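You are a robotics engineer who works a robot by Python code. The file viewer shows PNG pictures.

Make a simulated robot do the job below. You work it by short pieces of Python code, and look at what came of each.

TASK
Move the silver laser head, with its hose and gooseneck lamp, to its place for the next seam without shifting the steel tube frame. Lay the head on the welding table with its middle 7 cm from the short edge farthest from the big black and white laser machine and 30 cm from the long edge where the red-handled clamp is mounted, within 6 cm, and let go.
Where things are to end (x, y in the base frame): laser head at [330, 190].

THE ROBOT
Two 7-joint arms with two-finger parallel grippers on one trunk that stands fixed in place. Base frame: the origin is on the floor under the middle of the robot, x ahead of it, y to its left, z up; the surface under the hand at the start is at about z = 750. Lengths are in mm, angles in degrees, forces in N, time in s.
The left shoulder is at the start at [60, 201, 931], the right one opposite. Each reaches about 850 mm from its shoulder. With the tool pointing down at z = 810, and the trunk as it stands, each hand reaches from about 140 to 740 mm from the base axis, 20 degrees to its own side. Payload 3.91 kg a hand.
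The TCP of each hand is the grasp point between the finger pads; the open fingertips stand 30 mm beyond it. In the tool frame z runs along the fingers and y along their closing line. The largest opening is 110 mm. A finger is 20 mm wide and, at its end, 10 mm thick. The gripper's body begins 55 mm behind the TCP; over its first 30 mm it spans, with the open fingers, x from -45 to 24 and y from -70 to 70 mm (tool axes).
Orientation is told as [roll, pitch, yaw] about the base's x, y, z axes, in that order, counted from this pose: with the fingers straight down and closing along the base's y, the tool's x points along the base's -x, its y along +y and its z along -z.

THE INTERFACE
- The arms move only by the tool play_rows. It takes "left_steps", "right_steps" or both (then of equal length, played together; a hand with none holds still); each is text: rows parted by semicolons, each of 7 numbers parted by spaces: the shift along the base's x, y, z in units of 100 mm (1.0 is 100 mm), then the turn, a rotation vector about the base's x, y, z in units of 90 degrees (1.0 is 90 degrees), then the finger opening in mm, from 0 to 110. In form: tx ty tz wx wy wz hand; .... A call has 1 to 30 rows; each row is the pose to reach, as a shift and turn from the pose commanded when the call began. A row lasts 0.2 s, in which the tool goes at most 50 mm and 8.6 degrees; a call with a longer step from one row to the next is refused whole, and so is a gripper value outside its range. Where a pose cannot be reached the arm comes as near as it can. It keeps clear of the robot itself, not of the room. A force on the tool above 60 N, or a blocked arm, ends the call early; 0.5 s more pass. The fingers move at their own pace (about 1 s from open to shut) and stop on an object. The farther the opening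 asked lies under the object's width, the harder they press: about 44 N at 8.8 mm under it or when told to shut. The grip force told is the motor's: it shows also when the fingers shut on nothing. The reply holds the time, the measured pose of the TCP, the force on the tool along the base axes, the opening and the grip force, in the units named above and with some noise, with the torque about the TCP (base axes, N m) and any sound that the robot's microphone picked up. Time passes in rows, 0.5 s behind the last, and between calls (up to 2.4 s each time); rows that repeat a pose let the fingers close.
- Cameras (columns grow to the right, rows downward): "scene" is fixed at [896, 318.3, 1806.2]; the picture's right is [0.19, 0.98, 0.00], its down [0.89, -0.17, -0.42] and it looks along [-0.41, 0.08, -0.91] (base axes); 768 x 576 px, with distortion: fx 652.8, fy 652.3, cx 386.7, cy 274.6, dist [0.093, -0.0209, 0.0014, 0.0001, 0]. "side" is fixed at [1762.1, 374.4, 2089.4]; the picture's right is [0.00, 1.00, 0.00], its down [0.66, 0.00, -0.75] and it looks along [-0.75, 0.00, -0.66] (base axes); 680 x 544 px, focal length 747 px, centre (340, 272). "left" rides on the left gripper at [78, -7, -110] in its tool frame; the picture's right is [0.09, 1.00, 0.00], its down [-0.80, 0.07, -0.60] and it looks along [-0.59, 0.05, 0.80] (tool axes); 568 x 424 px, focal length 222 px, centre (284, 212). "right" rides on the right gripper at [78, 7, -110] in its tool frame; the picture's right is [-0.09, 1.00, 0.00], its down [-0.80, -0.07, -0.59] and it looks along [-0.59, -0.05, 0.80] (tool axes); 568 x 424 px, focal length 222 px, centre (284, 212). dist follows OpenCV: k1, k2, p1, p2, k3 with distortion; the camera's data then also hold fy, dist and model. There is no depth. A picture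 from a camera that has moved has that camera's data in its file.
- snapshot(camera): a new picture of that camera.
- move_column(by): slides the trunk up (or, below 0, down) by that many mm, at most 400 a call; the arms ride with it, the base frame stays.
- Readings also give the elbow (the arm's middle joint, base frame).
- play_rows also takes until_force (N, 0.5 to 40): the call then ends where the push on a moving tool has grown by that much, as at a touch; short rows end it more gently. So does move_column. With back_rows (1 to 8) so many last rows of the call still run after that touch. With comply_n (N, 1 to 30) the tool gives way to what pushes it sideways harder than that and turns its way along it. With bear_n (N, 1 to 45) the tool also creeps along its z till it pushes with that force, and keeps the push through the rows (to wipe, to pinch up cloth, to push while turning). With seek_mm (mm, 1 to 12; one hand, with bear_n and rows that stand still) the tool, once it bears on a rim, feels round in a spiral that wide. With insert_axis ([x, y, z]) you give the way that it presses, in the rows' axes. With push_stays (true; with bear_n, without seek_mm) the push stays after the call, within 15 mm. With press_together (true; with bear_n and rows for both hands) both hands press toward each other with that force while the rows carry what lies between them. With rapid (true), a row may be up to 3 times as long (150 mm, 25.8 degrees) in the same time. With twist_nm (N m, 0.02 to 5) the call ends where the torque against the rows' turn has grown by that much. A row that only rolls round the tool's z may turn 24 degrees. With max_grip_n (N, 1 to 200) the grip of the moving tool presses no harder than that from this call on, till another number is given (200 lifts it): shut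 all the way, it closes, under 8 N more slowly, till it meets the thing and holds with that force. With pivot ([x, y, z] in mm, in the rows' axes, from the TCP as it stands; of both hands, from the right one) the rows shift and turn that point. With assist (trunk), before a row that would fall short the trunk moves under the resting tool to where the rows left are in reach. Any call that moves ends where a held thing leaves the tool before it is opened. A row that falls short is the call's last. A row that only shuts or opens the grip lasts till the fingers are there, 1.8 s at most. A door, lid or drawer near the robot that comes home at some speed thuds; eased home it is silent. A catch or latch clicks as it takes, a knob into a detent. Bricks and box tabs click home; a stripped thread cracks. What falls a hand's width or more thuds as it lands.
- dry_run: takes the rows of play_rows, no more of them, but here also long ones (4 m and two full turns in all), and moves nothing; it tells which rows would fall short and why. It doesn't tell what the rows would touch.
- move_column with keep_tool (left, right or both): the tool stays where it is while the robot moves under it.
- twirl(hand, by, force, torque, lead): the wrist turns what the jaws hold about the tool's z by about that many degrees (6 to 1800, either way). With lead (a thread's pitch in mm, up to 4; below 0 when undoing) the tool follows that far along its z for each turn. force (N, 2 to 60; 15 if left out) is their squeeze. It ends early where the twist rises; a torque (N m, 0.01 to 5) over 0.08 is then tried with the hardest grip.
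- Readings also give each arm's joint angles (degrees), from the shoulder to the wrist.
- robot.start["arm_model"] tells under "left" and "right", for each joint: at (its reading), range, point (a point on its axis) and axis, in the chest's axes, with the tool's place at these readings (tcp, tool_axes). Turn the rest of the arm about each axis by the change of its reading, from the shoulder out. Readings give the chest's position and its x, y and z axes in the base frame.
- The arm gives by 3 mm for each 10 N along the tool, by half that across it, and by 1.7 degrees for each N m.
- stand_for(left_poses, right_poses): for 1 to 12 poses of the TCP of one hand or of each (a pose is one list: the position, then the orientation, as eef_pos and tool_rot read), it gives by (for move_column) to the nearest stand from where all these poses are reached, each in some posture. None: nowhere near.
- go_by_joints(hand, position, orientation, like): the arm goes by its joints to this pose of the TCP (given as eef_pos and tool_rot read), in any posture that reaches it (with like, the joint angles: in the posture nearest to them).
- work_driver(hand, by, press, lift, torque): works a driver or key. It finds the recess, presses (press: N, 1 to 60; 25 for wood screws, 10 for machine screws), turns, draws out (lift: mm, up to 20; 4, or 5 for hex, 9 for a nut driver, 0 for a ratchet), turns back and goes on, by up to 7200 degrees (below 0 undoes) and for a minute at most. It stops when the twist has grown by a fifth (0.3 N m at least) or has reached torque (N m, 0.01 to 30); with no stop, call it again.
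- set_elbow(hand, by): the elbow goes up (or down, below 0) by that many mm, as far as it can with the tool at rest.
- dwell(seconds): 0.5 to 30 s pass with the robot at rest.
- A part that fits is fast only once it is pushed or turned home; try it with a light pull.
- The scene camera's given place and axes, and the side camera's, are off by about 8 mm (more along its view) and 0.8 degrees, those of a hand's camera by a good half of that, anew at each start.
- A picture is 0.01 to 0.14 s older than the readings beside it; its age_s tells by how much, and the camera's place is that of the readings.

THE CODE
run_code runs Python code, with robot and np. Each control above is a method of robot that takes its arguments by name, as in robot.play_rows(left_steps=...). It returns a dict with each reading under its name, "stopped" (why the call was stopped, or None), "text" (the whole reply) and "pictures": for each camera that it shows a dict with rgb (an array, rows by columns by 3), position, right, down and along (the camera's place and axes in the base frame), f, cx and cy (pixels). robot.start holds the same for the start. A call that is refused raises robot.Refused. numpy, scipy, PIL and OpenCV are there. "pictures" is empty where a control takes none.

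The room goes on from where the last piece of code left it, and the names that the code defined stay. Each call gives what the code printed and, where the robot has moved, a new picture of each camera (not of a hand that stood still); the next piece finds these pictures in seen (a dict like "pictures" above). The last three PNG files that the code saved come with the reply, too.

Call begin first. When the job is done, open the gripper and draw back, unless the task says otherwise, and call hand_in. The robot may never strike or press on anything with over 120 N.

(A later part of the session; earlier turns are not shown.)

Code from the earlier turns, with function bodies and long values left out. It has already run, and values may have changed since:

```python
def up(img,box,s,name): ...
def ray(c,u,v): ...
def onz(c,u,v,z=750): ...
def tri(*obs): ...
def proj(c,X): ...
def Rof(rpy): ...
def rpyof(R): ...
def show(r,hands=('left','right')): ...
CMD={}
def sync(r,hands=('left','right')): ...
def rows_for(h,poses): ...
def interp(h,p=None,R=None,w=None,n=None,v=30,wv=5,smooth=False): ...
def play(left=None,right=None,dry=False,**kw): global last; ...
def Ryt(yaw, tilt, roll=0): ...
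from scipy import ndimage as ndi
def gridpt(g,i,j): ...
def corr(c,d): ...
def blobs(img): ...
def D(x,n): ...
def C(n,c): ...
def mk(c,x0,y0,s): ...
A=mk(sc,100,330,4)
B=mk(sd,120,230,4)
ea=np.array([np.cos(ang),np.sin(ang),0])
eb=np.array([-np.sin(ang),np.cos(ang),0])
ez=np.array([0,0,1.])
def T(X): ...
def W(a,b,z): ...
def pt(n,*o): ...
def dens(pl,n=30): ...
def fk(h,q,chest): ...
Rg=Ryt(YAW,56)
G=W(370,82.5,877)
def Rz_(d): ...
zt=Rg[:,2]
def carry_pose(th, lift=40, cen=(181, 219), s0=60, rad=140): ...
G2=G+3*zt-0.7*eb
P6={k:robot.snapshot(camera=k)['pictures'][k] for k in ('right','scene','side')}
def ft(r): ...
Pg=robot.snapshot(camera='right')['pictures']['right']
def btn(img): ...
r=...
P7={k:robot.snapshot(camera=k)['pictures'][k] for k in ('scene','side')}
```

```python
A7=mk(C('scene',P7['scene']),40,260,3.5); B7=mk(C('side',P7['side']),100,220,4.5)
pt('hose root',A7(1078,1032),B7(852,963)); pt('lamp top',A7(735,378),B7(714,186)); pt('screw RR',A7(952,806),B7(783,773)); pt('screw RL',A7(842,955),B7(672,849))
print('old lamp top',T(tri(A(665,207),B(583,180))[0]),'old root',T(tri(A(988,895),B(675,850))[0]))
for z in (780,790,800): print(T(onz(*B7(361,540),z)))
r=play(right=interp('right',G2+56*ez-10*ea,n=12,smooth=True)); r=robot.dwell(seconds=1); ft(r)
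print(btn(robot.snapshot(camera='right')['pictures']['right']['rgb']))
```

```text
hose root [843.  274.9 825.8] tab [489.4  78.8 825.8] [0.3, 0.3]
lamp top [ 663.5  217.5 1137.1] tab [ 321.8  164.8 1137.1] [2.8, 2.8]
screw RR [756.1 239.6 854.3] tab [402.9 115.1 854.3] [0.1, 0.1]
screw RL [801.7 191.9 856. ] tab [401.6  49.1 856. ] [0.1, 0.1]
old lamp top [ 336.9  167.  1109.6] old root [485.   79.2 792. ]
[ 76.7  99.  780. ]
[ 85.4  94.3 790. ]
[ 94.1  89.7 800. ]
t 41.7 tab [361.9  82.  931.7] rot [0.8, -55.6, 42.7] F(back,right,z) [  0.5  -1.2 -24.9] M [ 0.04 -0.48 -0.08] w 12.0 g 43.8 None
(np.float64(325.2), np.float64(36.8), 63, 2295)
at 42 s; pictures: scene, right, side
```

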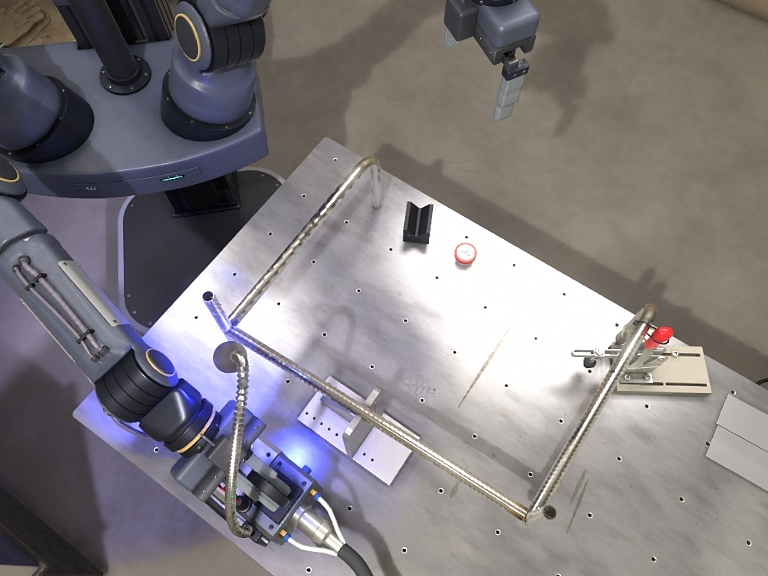

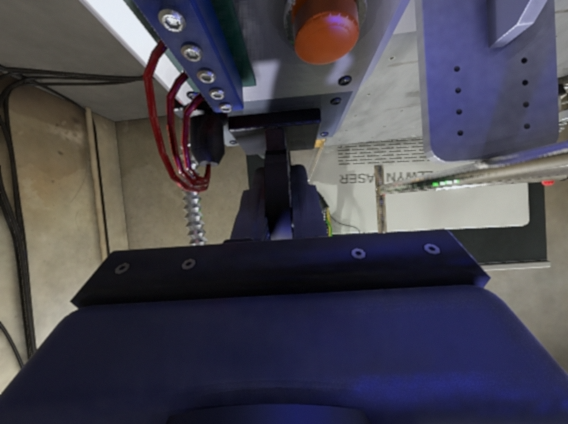

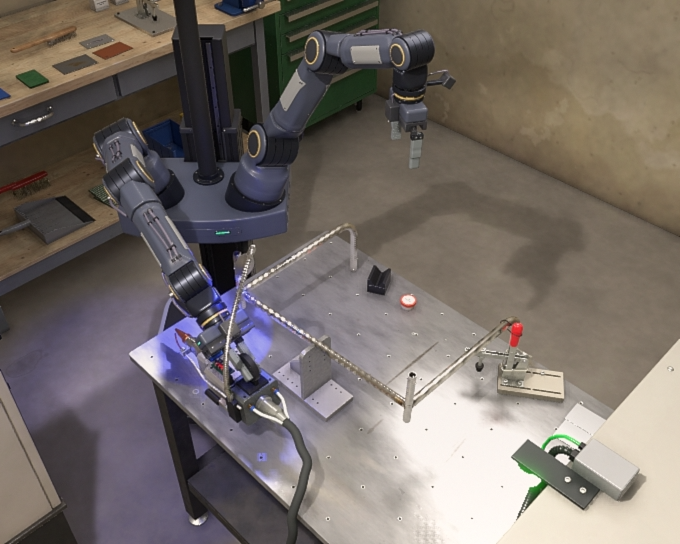

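```python
ZC=G2[2]+58
def cp(th,rad=142,s0=60,z=None):
    c=W(181,219,ZC if z is None else z)
    return c+Rz_(-th)@(s0*ea-rad*eb), Rz_(-th)@Rg
def chk():
    r=robot.dwell(seconds=0.6); ft(r); print('   btn',btn(robot.snapshot(camera='right')['pictures']['right']['rgb']),'q',r['right_joint angles'],'elb',T(r['right_elbow']))
    return r
p,R=cp(0)
mid=(CMD['right']['p']+p)/2
r=play(right=interp('right',mid,R,v=6),until_force=8); chk()
if not r['stopped']:
    r=play(right=interp('right',p,R,v=6),until_force=8); chk()
```

```text
t 46.0 tab [301.6  79.7 932.8] rot [0.8, -55.7, 42.7] F(back,right,z) [  0.4  -1.  -24.9] M [ 0.03 -0.47 -0.08] w 12.0 g 44.0 None
   btn (np.float64(324.9), np.float64(36.4), 62, 2303) q [-18.5, 68.3, 9.5, 57.5, -5.5, 11.1, -26.9] elb [-154.1  121.2 1179.2]
t 49.5 tab [242.5  76.7 935.8] rot [0.8, -55.9, 42.6] F(back,right,z) [ -0.4   0.  -25.3] M [ 0.06 -0.47 -0.09] w 12.0 g 44.1 None
   btn (np.float64(326.0), np.float64(34.9), 62, 2553) q [-13.6, 58.9, 11.8, 75.2, -6.4, 3.3, -28.4] elb [-199.9   96.3 1213.9]
at 49 s; pictures: scene, right, side
```

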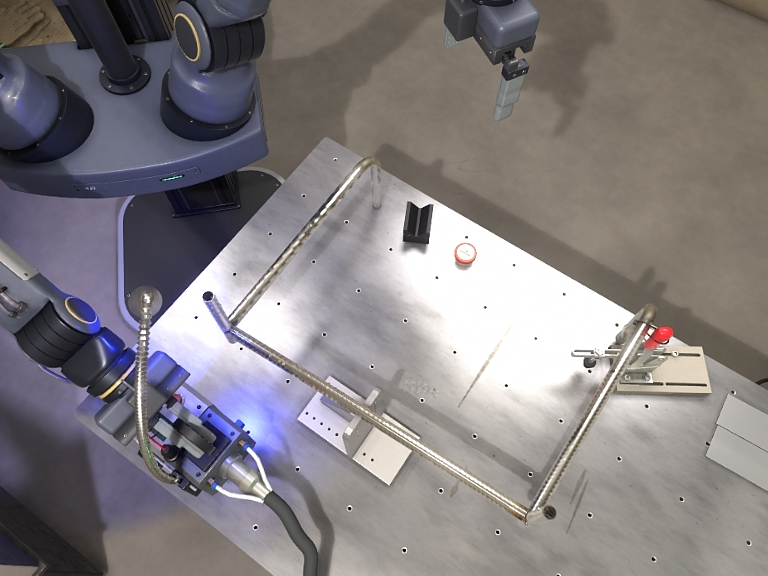

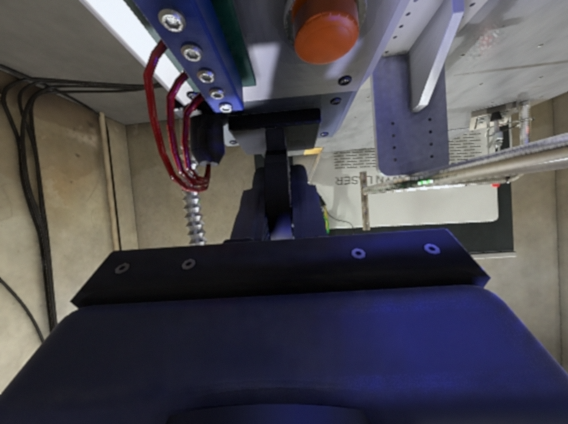

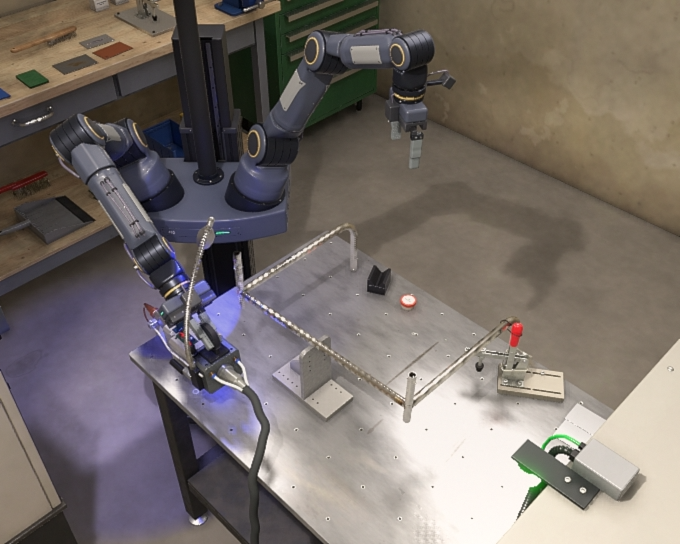

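```python
def arc(t0,t1,step=1.5,**k):
    n=int(round(abs(t1-t0)/step))
    return [cp(t,**k)+(0,) for t in np.linspace(t0,t1,n+1)[1:]]
r=play(right=arc(0,15),until_force=8); r2=chk()
if not r['stopped']:
    r=play(right=arc(15,30),until_force=8); chk()
```

```text
t 53.5 tab [201.6  67.8 933.6] rot [0.5, -55.8, 27.8] F(back,right,z) [  0.   -0.5 -25.5] M [ 0.09 -0.49 -0.03] w 12.0 g 44.3 None
   btn (np.float64(326.0), np.float64(35.6), 63, 2524) q [-30.2, 54.1, -11.6, 86.8, 6.3, -8.2, -16.4] elb [-187.4  170.4 1261. ]
t 56.9 tab [161.5  65.9 934.7] rot [0.1, -55.9, 13.1] F(back,right,z) [ -0.1  -0.4 -24.9] M [ 0.11 -0.5   0.04] w 12.0 g 44.1 None
   btn (np.float64(327.0), np.float64(34.1), 61, 2050) q [-47.3, 55.1, -30.5, 95.3, 31.0, -13.1, -17.4] elb [-181.3  250.7 1278.1]
at 57 s; pictures: scene, right, side
```

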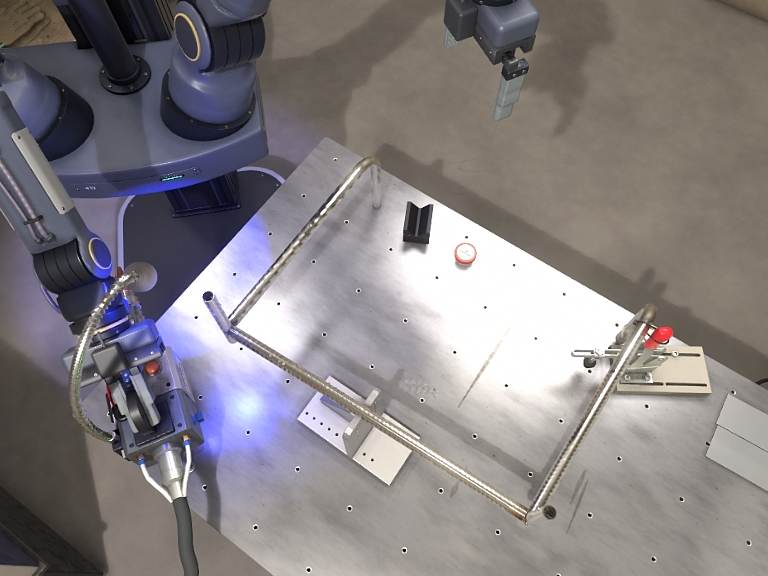

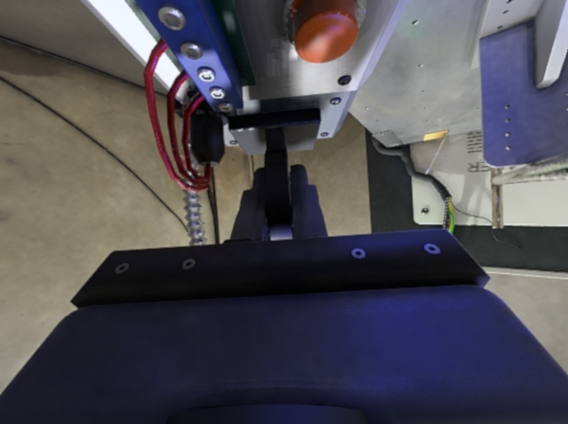

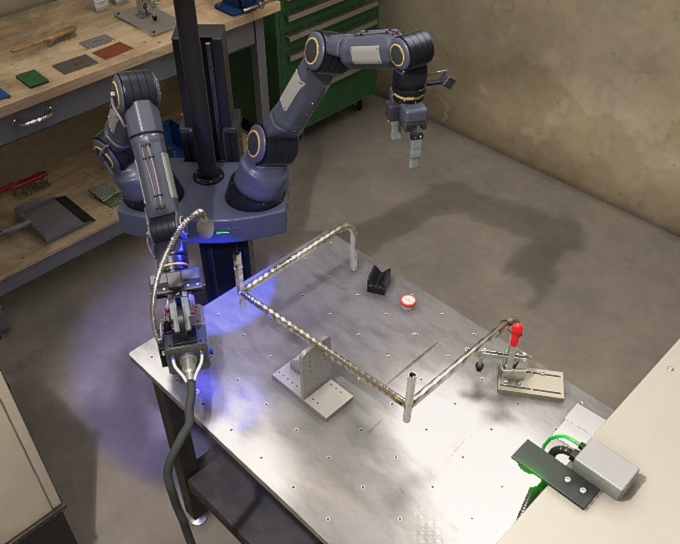

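```python
r=robot.move_column(by=85,keep_tool='right'); last=r; show(r); sync(r,('left',)); chk()
print(CMD['right']['p'], T(CMD['right']['p']))
pth=[cp(t)+(0,) for t in range(35,91,5)]+[(W(45,200,ZC),Rz_(-88.3)@Rg,0),(W(66,290,ZC),Rz_(-88.3)@Rg,0),(W(66,290,877),Rz_(-88.3)@Rg,0)]
print(play(right=pth,dry=True)['text'])
```

```text
t 59.0 stopped None chest [3.7, 1.2, 1109.1]
left pos [379.1, 519.3, 1315.9] rot [0.2, -0.3, -75.0] F [0.0, -0.1, 0.7] T [-0.02, 0.0, 0.0] w 110.1 g 0.0 q [27.1, 15.0, 1.0, 41.8, -19.3, 112.5, -110.3] elb [136.4, 349.9, 1403.0]
right pos [620.4, 33.8, 934.2] rot [0.1, -55.9, 13.1] F [-0.8, 0.1, -25.1] T [0.2, -0.47, 0.05] w 12.0 g 44.7 q [-39.6, 64.2, -23.4, 94.8, 23.8, -24.0, -11.4] elb [293.6, -71.3, 1313.1]
t 59.5 tab [161.5  65.  934.4] rot [0.1, -55.9, 13.1] F(back,right,z) [  0.6  -0.2 -24.4] M [ 0.12 -0.47  0.08] w 12.0 g 44.0 None
   btn (np.float64(327.3), np.float64(33.3), 60, 1933) q [-39.6, 64.2, -23.4, 94.8, 23.7, -24.0, -11.4] elb [-144.1  221.5 1313.1]
[620.09266228  34.70290221 933.32242129] [162.   66.  933.3]
every row is in reach
at 60 s; pictures: scene, left, side
```

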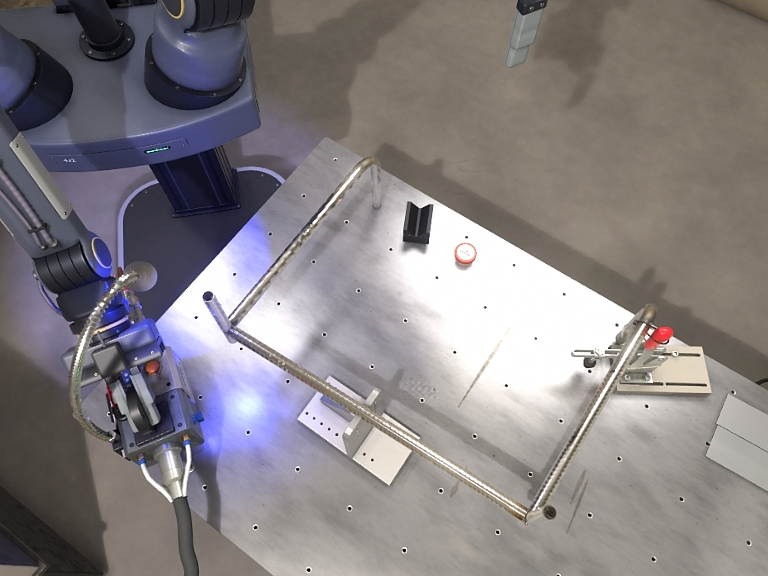

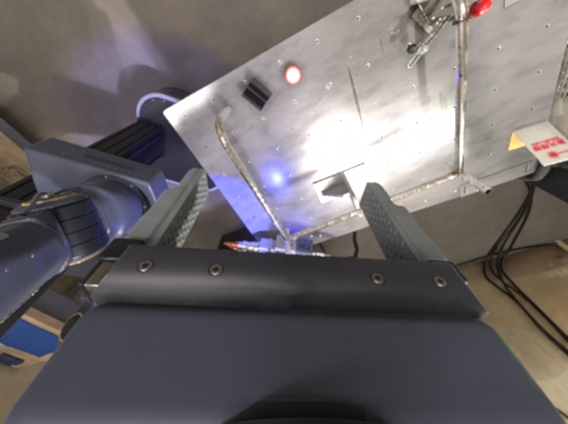

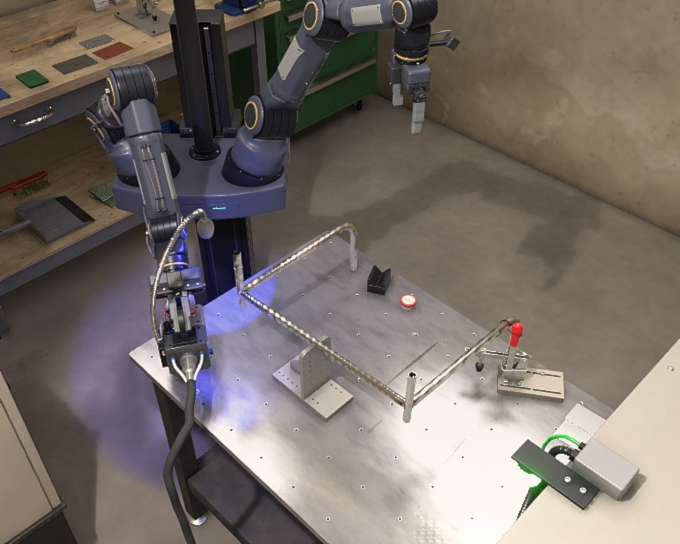

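```python
def radf(t): return np.interp(t,[30,60,85],[142,134,126])
def arc(t0,t1,step=1.5):
    n=int(round(abs(t1-t0)/step))
    return [cp(t,rad=radf(t))+(0,) for t in np.linspace(t0,t1,n+1)[1:]]
r=play(right=arc(30,45),until_force=8); r2=chk()
if not r['stopped']:
    r=play(right=arc(45,60),until_force=8); chk()
```

```text
t 63.4 tab [124.5  77.6 933.6] rot [0.1, -55.9, -1.7] F(back,right,z) [  0.9   0.  -25.2] M [ 0.13 -0.48  0.12] w 12.0 g 43.5 None
   btn (np.float64(325.1), np.float64(32.2), 60, 2535) q [-54.7, 69.0, -35.5, 99.6, 49.8, -23.7, -11.5] elb [-131.1  309.6 1311.2]
t 66.5 tab [ 95.1 100.8 932.2] rot [0.1, -55.7, -16.8] F(back,right,z) [ -0.3  -0.  -24.2] M [ 0.18 -0.45  0.18] w 12.0 g 44.0 None
   btn (np.float64(320.5), np.float64(30.3), 59, 2055) q [-66.1, 74.9, -41.9, 99.9, 91.8, -22.8, -31.1] elb [-134.2  380.1 1297.1]
at 67 s; pictures: scene, right, side
```

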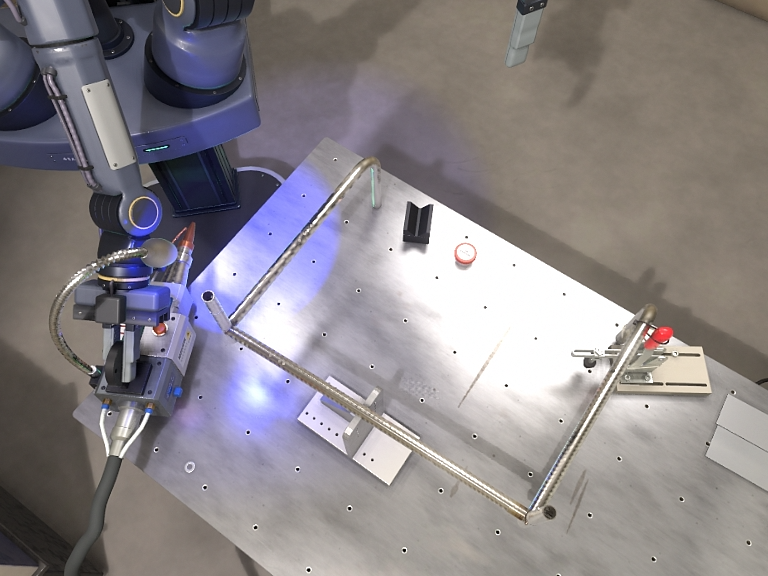

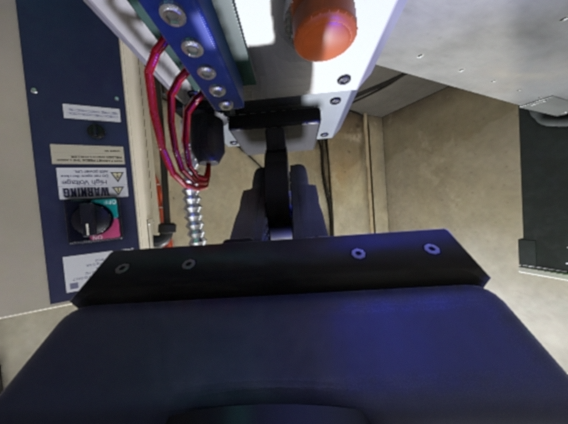

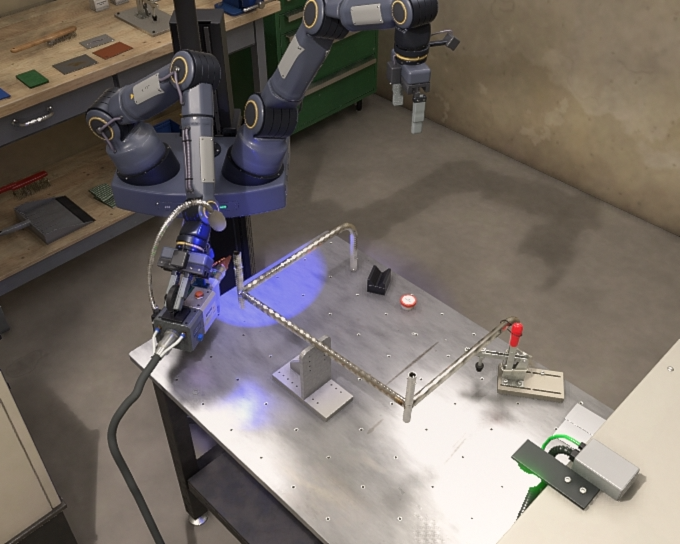

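```python
def seg(a,b,th,z=None,v=6,wv=1.5):
    return interp('right',W(a,b,ZC if z is None else z),Rz_(-th)@Rg,v=v,wv=wv)
r=play(right=seg(66,150,75),until_force=8); chk()
if not r['stopped']:
    r=play(right=seg(58,200,83),until_force=8); chk()
```

```text
t 70.5 tab [ 64.6 150.8 933.2] rot [0.2, -56.1, -31.9] F(back,right,z) [  0.8   0.7 -25.3] M [ 0.19 -0.42  0.21] w 12.0 g 43.7 None
   btn (np.float64(319.3), np.float64(29.4), 59, 1436) q [-69.0, 73.7, -32.8, 97.6, 117.2, -41.5, -42.9] elb [-139.7  391.4 1304.4]
t 74.2 tab [ 55.8 199.2 932.4] rot [0.0, -56.3, -39.8] F(back,right,z) [  0.1   0.8 -25.5] M [ 0.23 -0.38  0.21] w 12.0 g 44.0 None
   btn (np.float64(317.1), np.float64(30.2), 59, 1364) q [-70.7, 74.6, -26.3, 92.5, 126.7, -54.6, -43.8] elb [-143.3  403.5 1302.2]
at 74 s; pictures: scene, right, side
```

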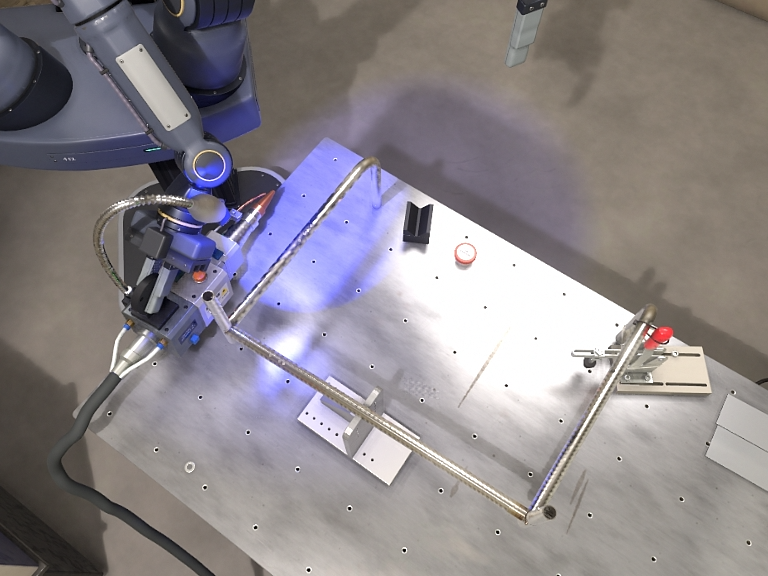

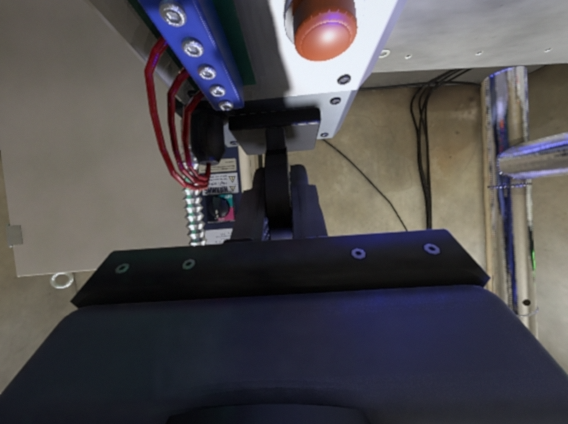

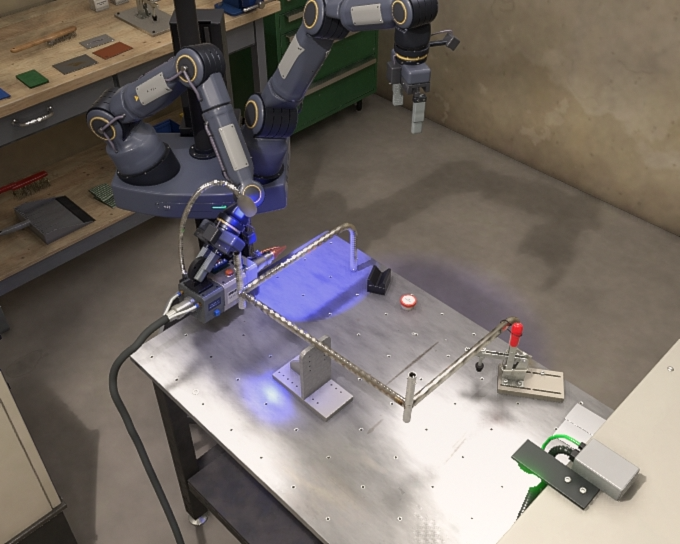

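```python
r=play(right=seg(64,255,83),until_force=8); chk()
if not r['stopped']:
    r=play(right=seg(73,306,83),until_force=8); chk()
P8={k:robot.snapshot(camera=k)['pictures'][k] for k in ('scene','side')}
up(P8['scene']['rgb'],(40,100,400,500),3,'b.png')
up(P8['side']['rgb'],(100,150,380,420),4.2,'c.png')
```

```text
t 77.6 tab [ 63.4 255.4 933.4] rot [-0.1, -56.3, -39.7] F(back,right,z) [ -0.7   0.6 -25.1] M [ 0.2  -0.44  0.22] w 12.0 g 44.1 None
   btn (np.float64(314.6), np.float64(29.1), 59, 1244) q [-73.9, 76.3, -21.5, 87.8, 130.3, -61.8, -43.8] elb [-148.3  418.8 1295.7]
t 80.7 tab [ 72.1 304.7 933.6] rot [0.0, -56.4, -39.7] F(back,right,z) [  3.2   1.3 -25.4] M [ 0.11 -0.56  0.21] w 12.1 g 44.1 None
   btn (np.float64(310.5), np.float64(27.1), 56, 1023) q [-77.3, 79.0, -19.3, 81.4, 134.8, -67.7, -45.4] elb [-154.1  442.5 1284.8]
at 81 s; pictures: scene, right, side, b.png, c.png
```

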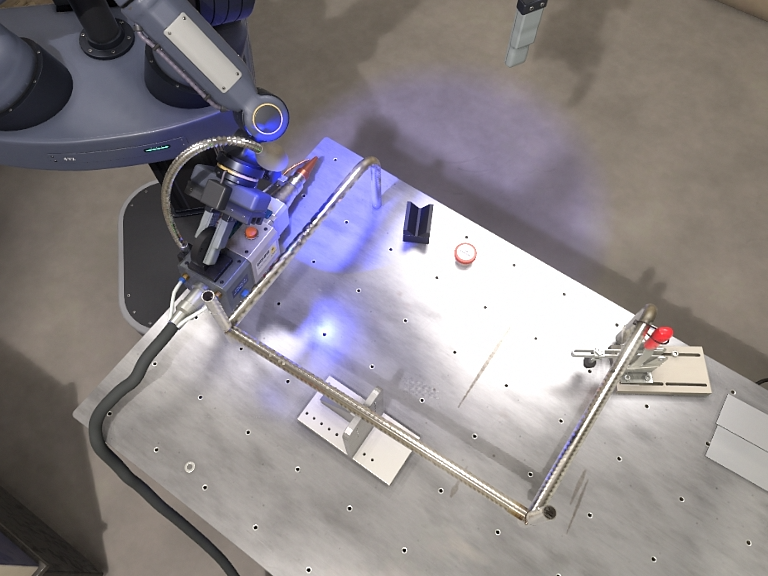

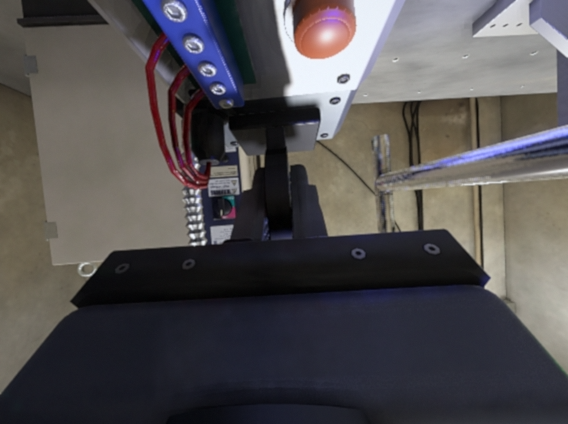

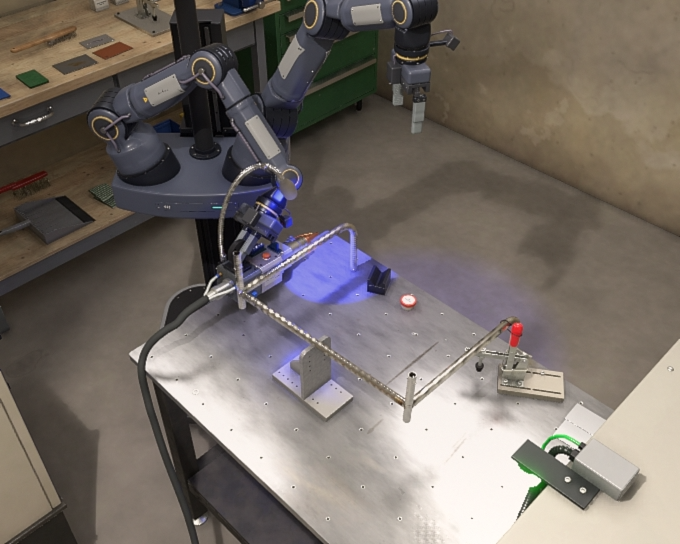

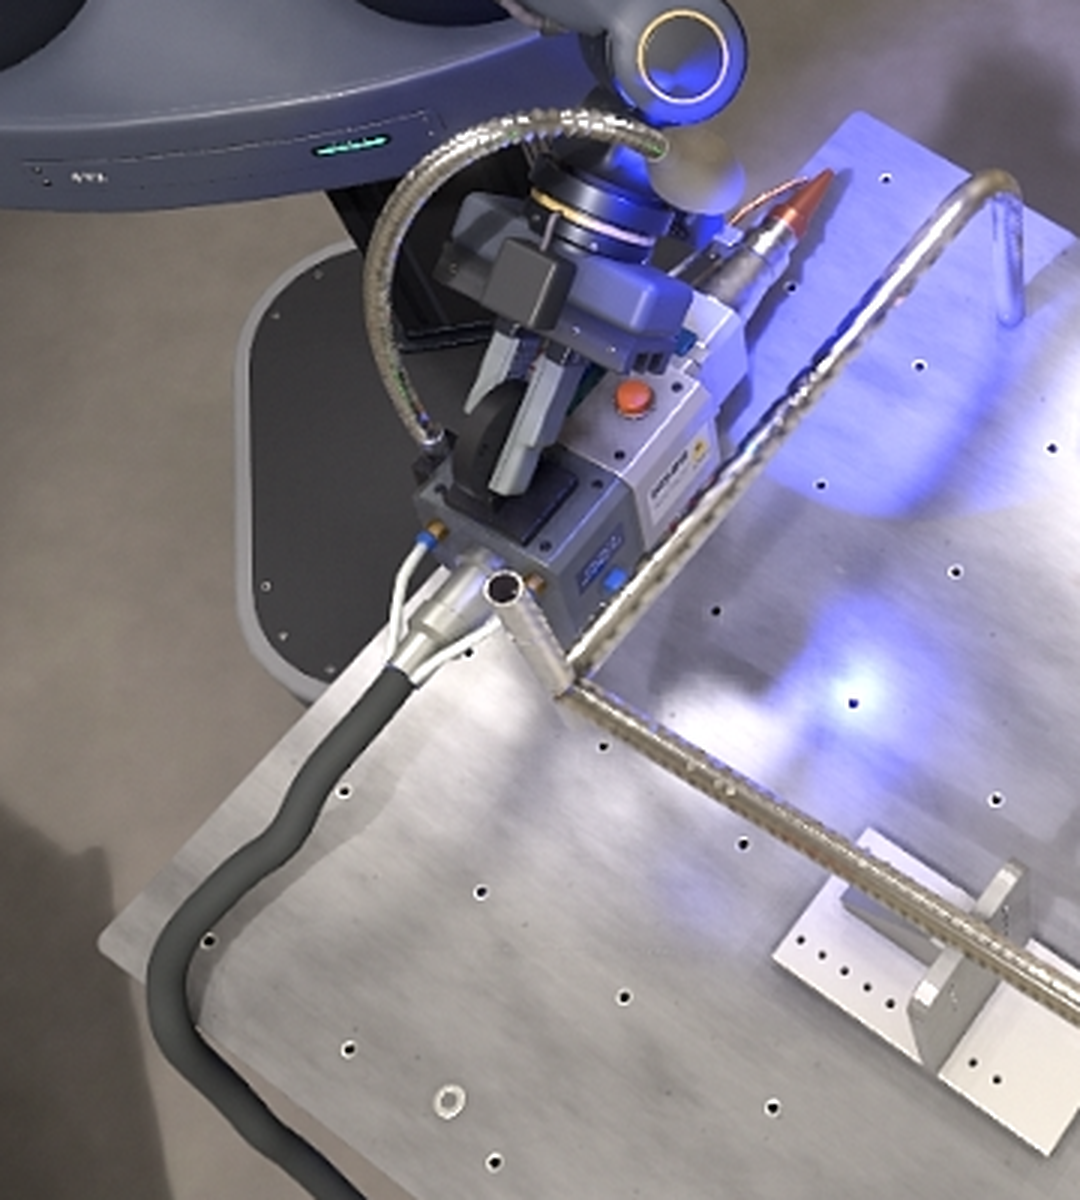

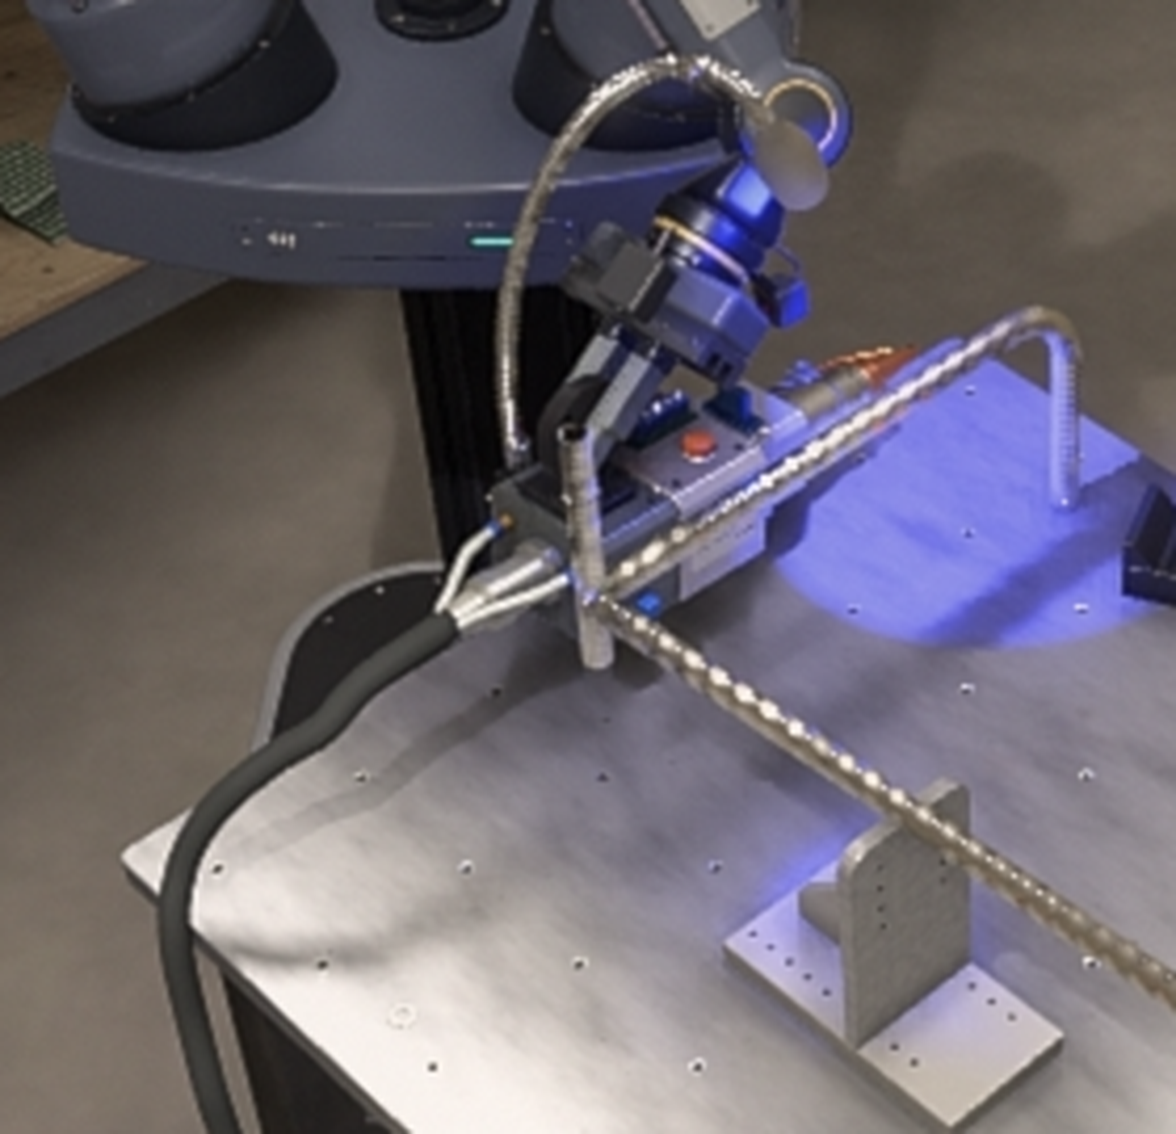

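```python
A8=mk(C('scene',P8['scene']),40,100,3); B8=mk(C('side',P8['side']),100,150,4.2)
pt('button',A8(632,394),B8(698,440)); pt('root',A8(402,677),B8(447,622)); pt('knob',A8(618,580),B8(652,603))
for z in (790,800,810,820): print(T(onz(*A8(829,172),z)))
r=play(right=seg(73,308,83,z=900,v=5),until_force=8); chk()
if not r['stopped']:
    r=play(right=seg(73,308,83,z=878,v=2),until_force=14); chk()
```

```text
button [353.6 197.6 891.2] tab [ 88.2 369.5 891.2] [0.1, 0.1]
root [482.   64.5 865.7] tab [ 85.2 184.6 865.7] [1.0, 1.0]
knob [433.4 172.5 834.7] tab [127.  295.4 834.7] [0.2, 0.2]
[ 35.5 594.6 790. ]
[ 40.6 589.5 800. ]
[ 45.8 584.4 810. ]
[ 50.9 579.3 820. ]
t 83.1 tab [ 72.  308.1 900. ] rot [-0.2, -56.4, -39.7] F(back,right,z) [  1.1   0.8 -23.7] M [ 0.1  -0.66  0.28] w 12.1 g 44.3 None
   btn (np.float64(304.8), np.float64(24.6), 49, 640) q [-76.7, 83.3, -18.4, 80.0, 134.3, -66.3, -42.5] elb [-142.5  449.4 1261.7]
!! resync right err 16.412698526249848 stopped in row 8 (right hand): the force on the tool changed by as much as was asked; the commanded pose now lies on the row's line, as far along as the tool got
t: 85.2
left_eef_pos: [378.8, 519.3, 1316.1]
left_tool_rot: [0.2, -0.3, -75.0]
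left_force: [0.2, 0.1, 0.4]
left_ft_torque: [0.03, -0.02, -0.01]
left_width: 110.1
left_gripper_force: 0.0
left_joint angles: [26.9, 15.0, 1.1, 42.3, -19.4, 112.2, -110.0]
left_elbow: [137.9, 349.6, 1404.5]
right_eef_pos: [387.0, 141.5, 894.3]
right_tool_rot: [0.0, -55.9, -40.0]
right_force: [2.4, -0.7, -21.5]
right_ft_torque: [-0.13, -0.45, 0.22]
right_width: 12.0
right_gripper_force: 44.0
right_joint angles: [-76.0, 84.0, -17.9, 79.5, 134.0, -66.0, -42.1]
right_elbow: [139.2, 92.3, 1257.7]
right joints allow a turn about the tool's z of: [40.0, -140.0]
trunk travel left (down, up): [-555.0, 35.0]
chest position: [2.1, 2.2, 1110.4]
chest axes: [[1.0, 0.0001, -0.0023], [-0.0001, 1.0, -0.0022], [0.0023, 0.0022, 1.0]]
stopped in row 8 (right hand): the force on the tool changed by as much as was asked; the commanded pose now lies on the row's line, as far along as the tool got
t 85.8 tab [ 71.8 306.7 894.5] rot [0.0, -55.9, -39.9] F(back,right,z) [  2.6   1.  -20.7] M [ 0.21 -0.45  0.15] w 12.0 g 44.0 None
   btn (np.float64(303.7), np.float64(23.0), 46, 581) q [-76.1, 83.9, -17.9, 79.6, 134.0, -66.0, -41.9] elb [-138.   446.3 1257.7]
at 86 s; pictures: scene, right, side
```

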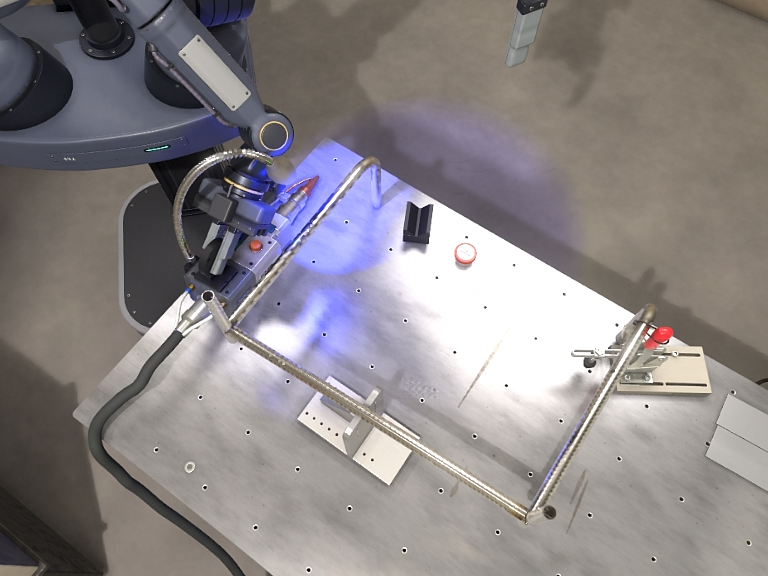

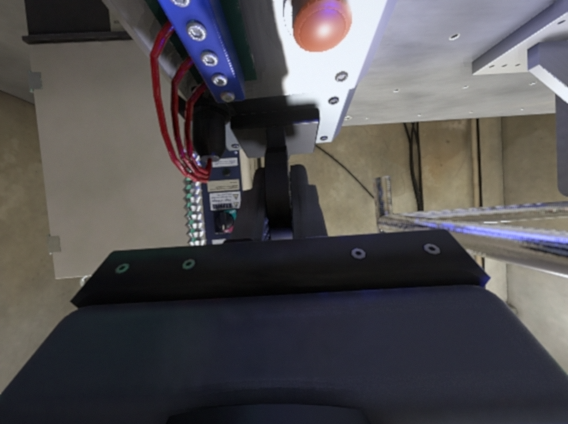

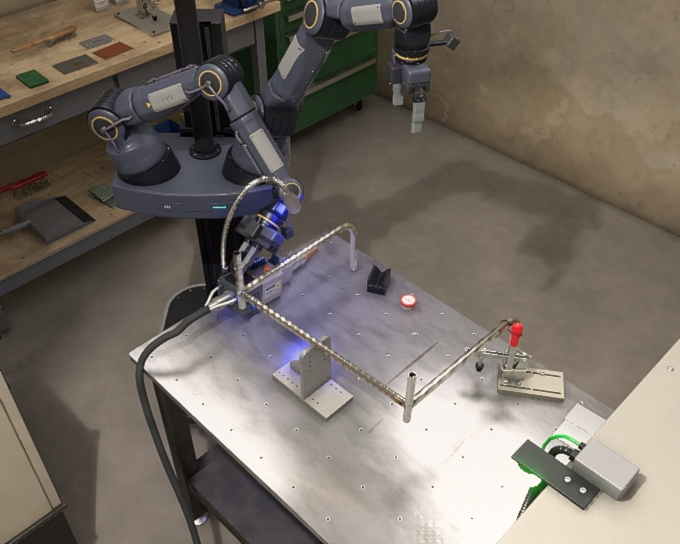

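```python
Rf=Rz_(-83)@Rg
side=Rf[:,1]; back=np.cross(side,ez); back/=np.linalg.norm(back)
p0=CMD['right']['p'].copy()
def sz(ph):
    ph=np.radians(ph); return 97*np.cos(ph)-125.5*np.sin(ph), 97*np.sin(ph)+125.5*np.cos(ph)
s0_,z0_=sz(11)
for ph in (9,7,5,3,1):
    s,z=sz(ph)
    r=play(right=interp('right',p0+back*(s-s0_)*0.9+ez*(z-z0_),Rf,n=3)); r=chk()
    if r['right_force'][2]>-2 or abs(np.array(r['right_force'])@back)>15: break
```

```text
t 87.2 tab [ 70.  304.4 893.6] rot [0.0, -55.2, -39.6] F(back,right,z) [  0.7   0.6 -13.6] M [0.21 0.12 0.25] w 12.0 g 44.2 None
   btn (np.float64(303.8), np.float64(23.4), 47, 598) q [-75.6, 83.5, -17.8, 80.2, 133.5, -64.9, -42.1] elb [-134.1  445.3 1258.9]
t 88.9 tab [ 72.8 301.2 891.6] rot [0.1, -54.3, -39.5] F(back,right,z) [ 0.4  1.4 -8.2] M [0.21 0.65 0.32] w 12.0 g 44.1 None
   btn (np.float64(304.4), np.float64(24.7), 48, 685) q [-74.8, 83.1, -17.7, 80.7, 133.2, -63.9, -42.2] elb [-131.9  440.6 1260.1]
t 90.6 tab [ 72.1 296.3 888.9] rot [0.0, -54.3, -39.5] F(back,right,z) [ 1.1  1.3 -5.2] M [0.16 0.65 0.29] w 12.0 g 44.0 None
   btn (np.float64(306.8), np.float64(27.2), 51, 854) q [-74.3, 83.3, -17.9, 80.8, 132.9, -63.4, -42.1] elb [-131.8  436.5 1258.3]
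t 92.1 tab [ 72.4 290.9 886.4] rot [-0.1, -54.3, -39.5] F(back,right,z) [ 0.8 -1.8 -3.1] M [0.18 0.71 0.28] w 12.0 g 43.9 None
   btn (np.float64(315.0), np.float64(28.2), 53, 1219) q [-73.8, 83.6, -18.0, 80.8, 132.5, -62.9, -42.0] elb [-127.1  436.5 1255.5]
t 93.6 tab [ 74.  287.7 883.7] rot [0.0, -54.3, -39.4] F(back,right,z) [ 2.2 -1.1 -1.2] M [-0.02  0.7   0.2 ] w 12.0 g 44.7 None
   btn (np.float64(320.3), np.float64(29.3), 56, 1572) q [-73.4, 83.8, -18.2, 81.0, 132.0, -62.2, -41.8] elb [-128.2  432.8 1257.3]
at 94 s; pictures: scene, right, side
```

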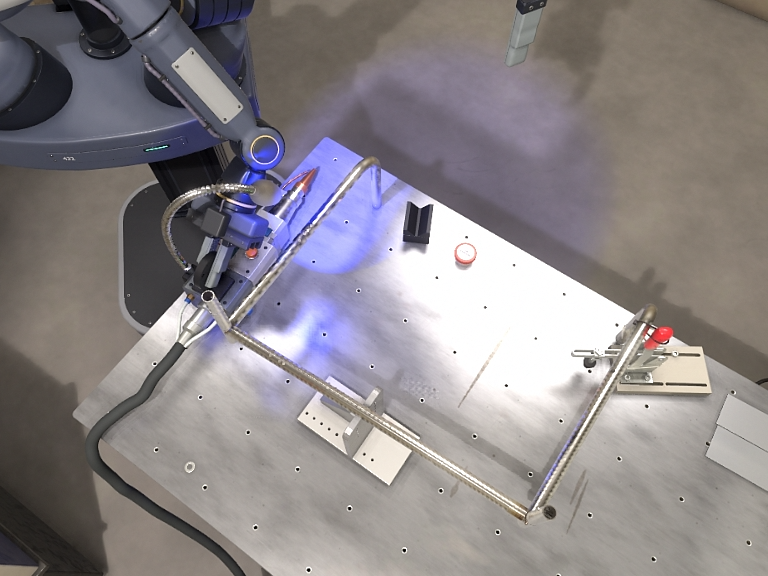

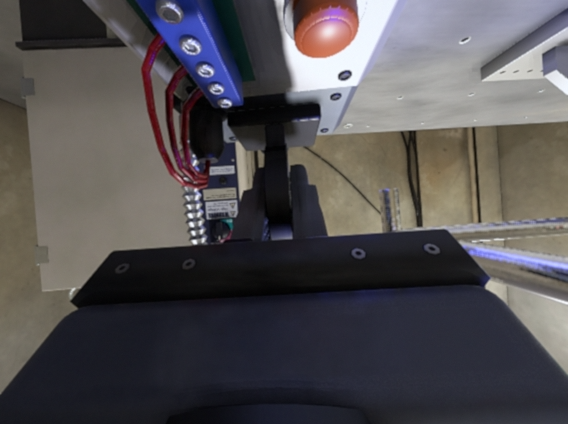

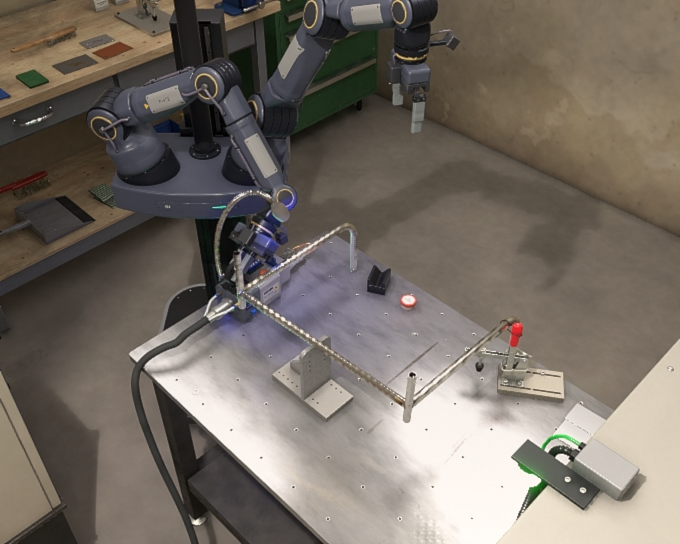

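```python
P9=dict(seen)
up(P9['scene']['rgb'],(130,130,370,370),5,'b.png')
up(P9['side']['rgb'],(170,170,350,350),6,'c.png')
```

```text
at 94 s; pictures: b.png, c.png
```

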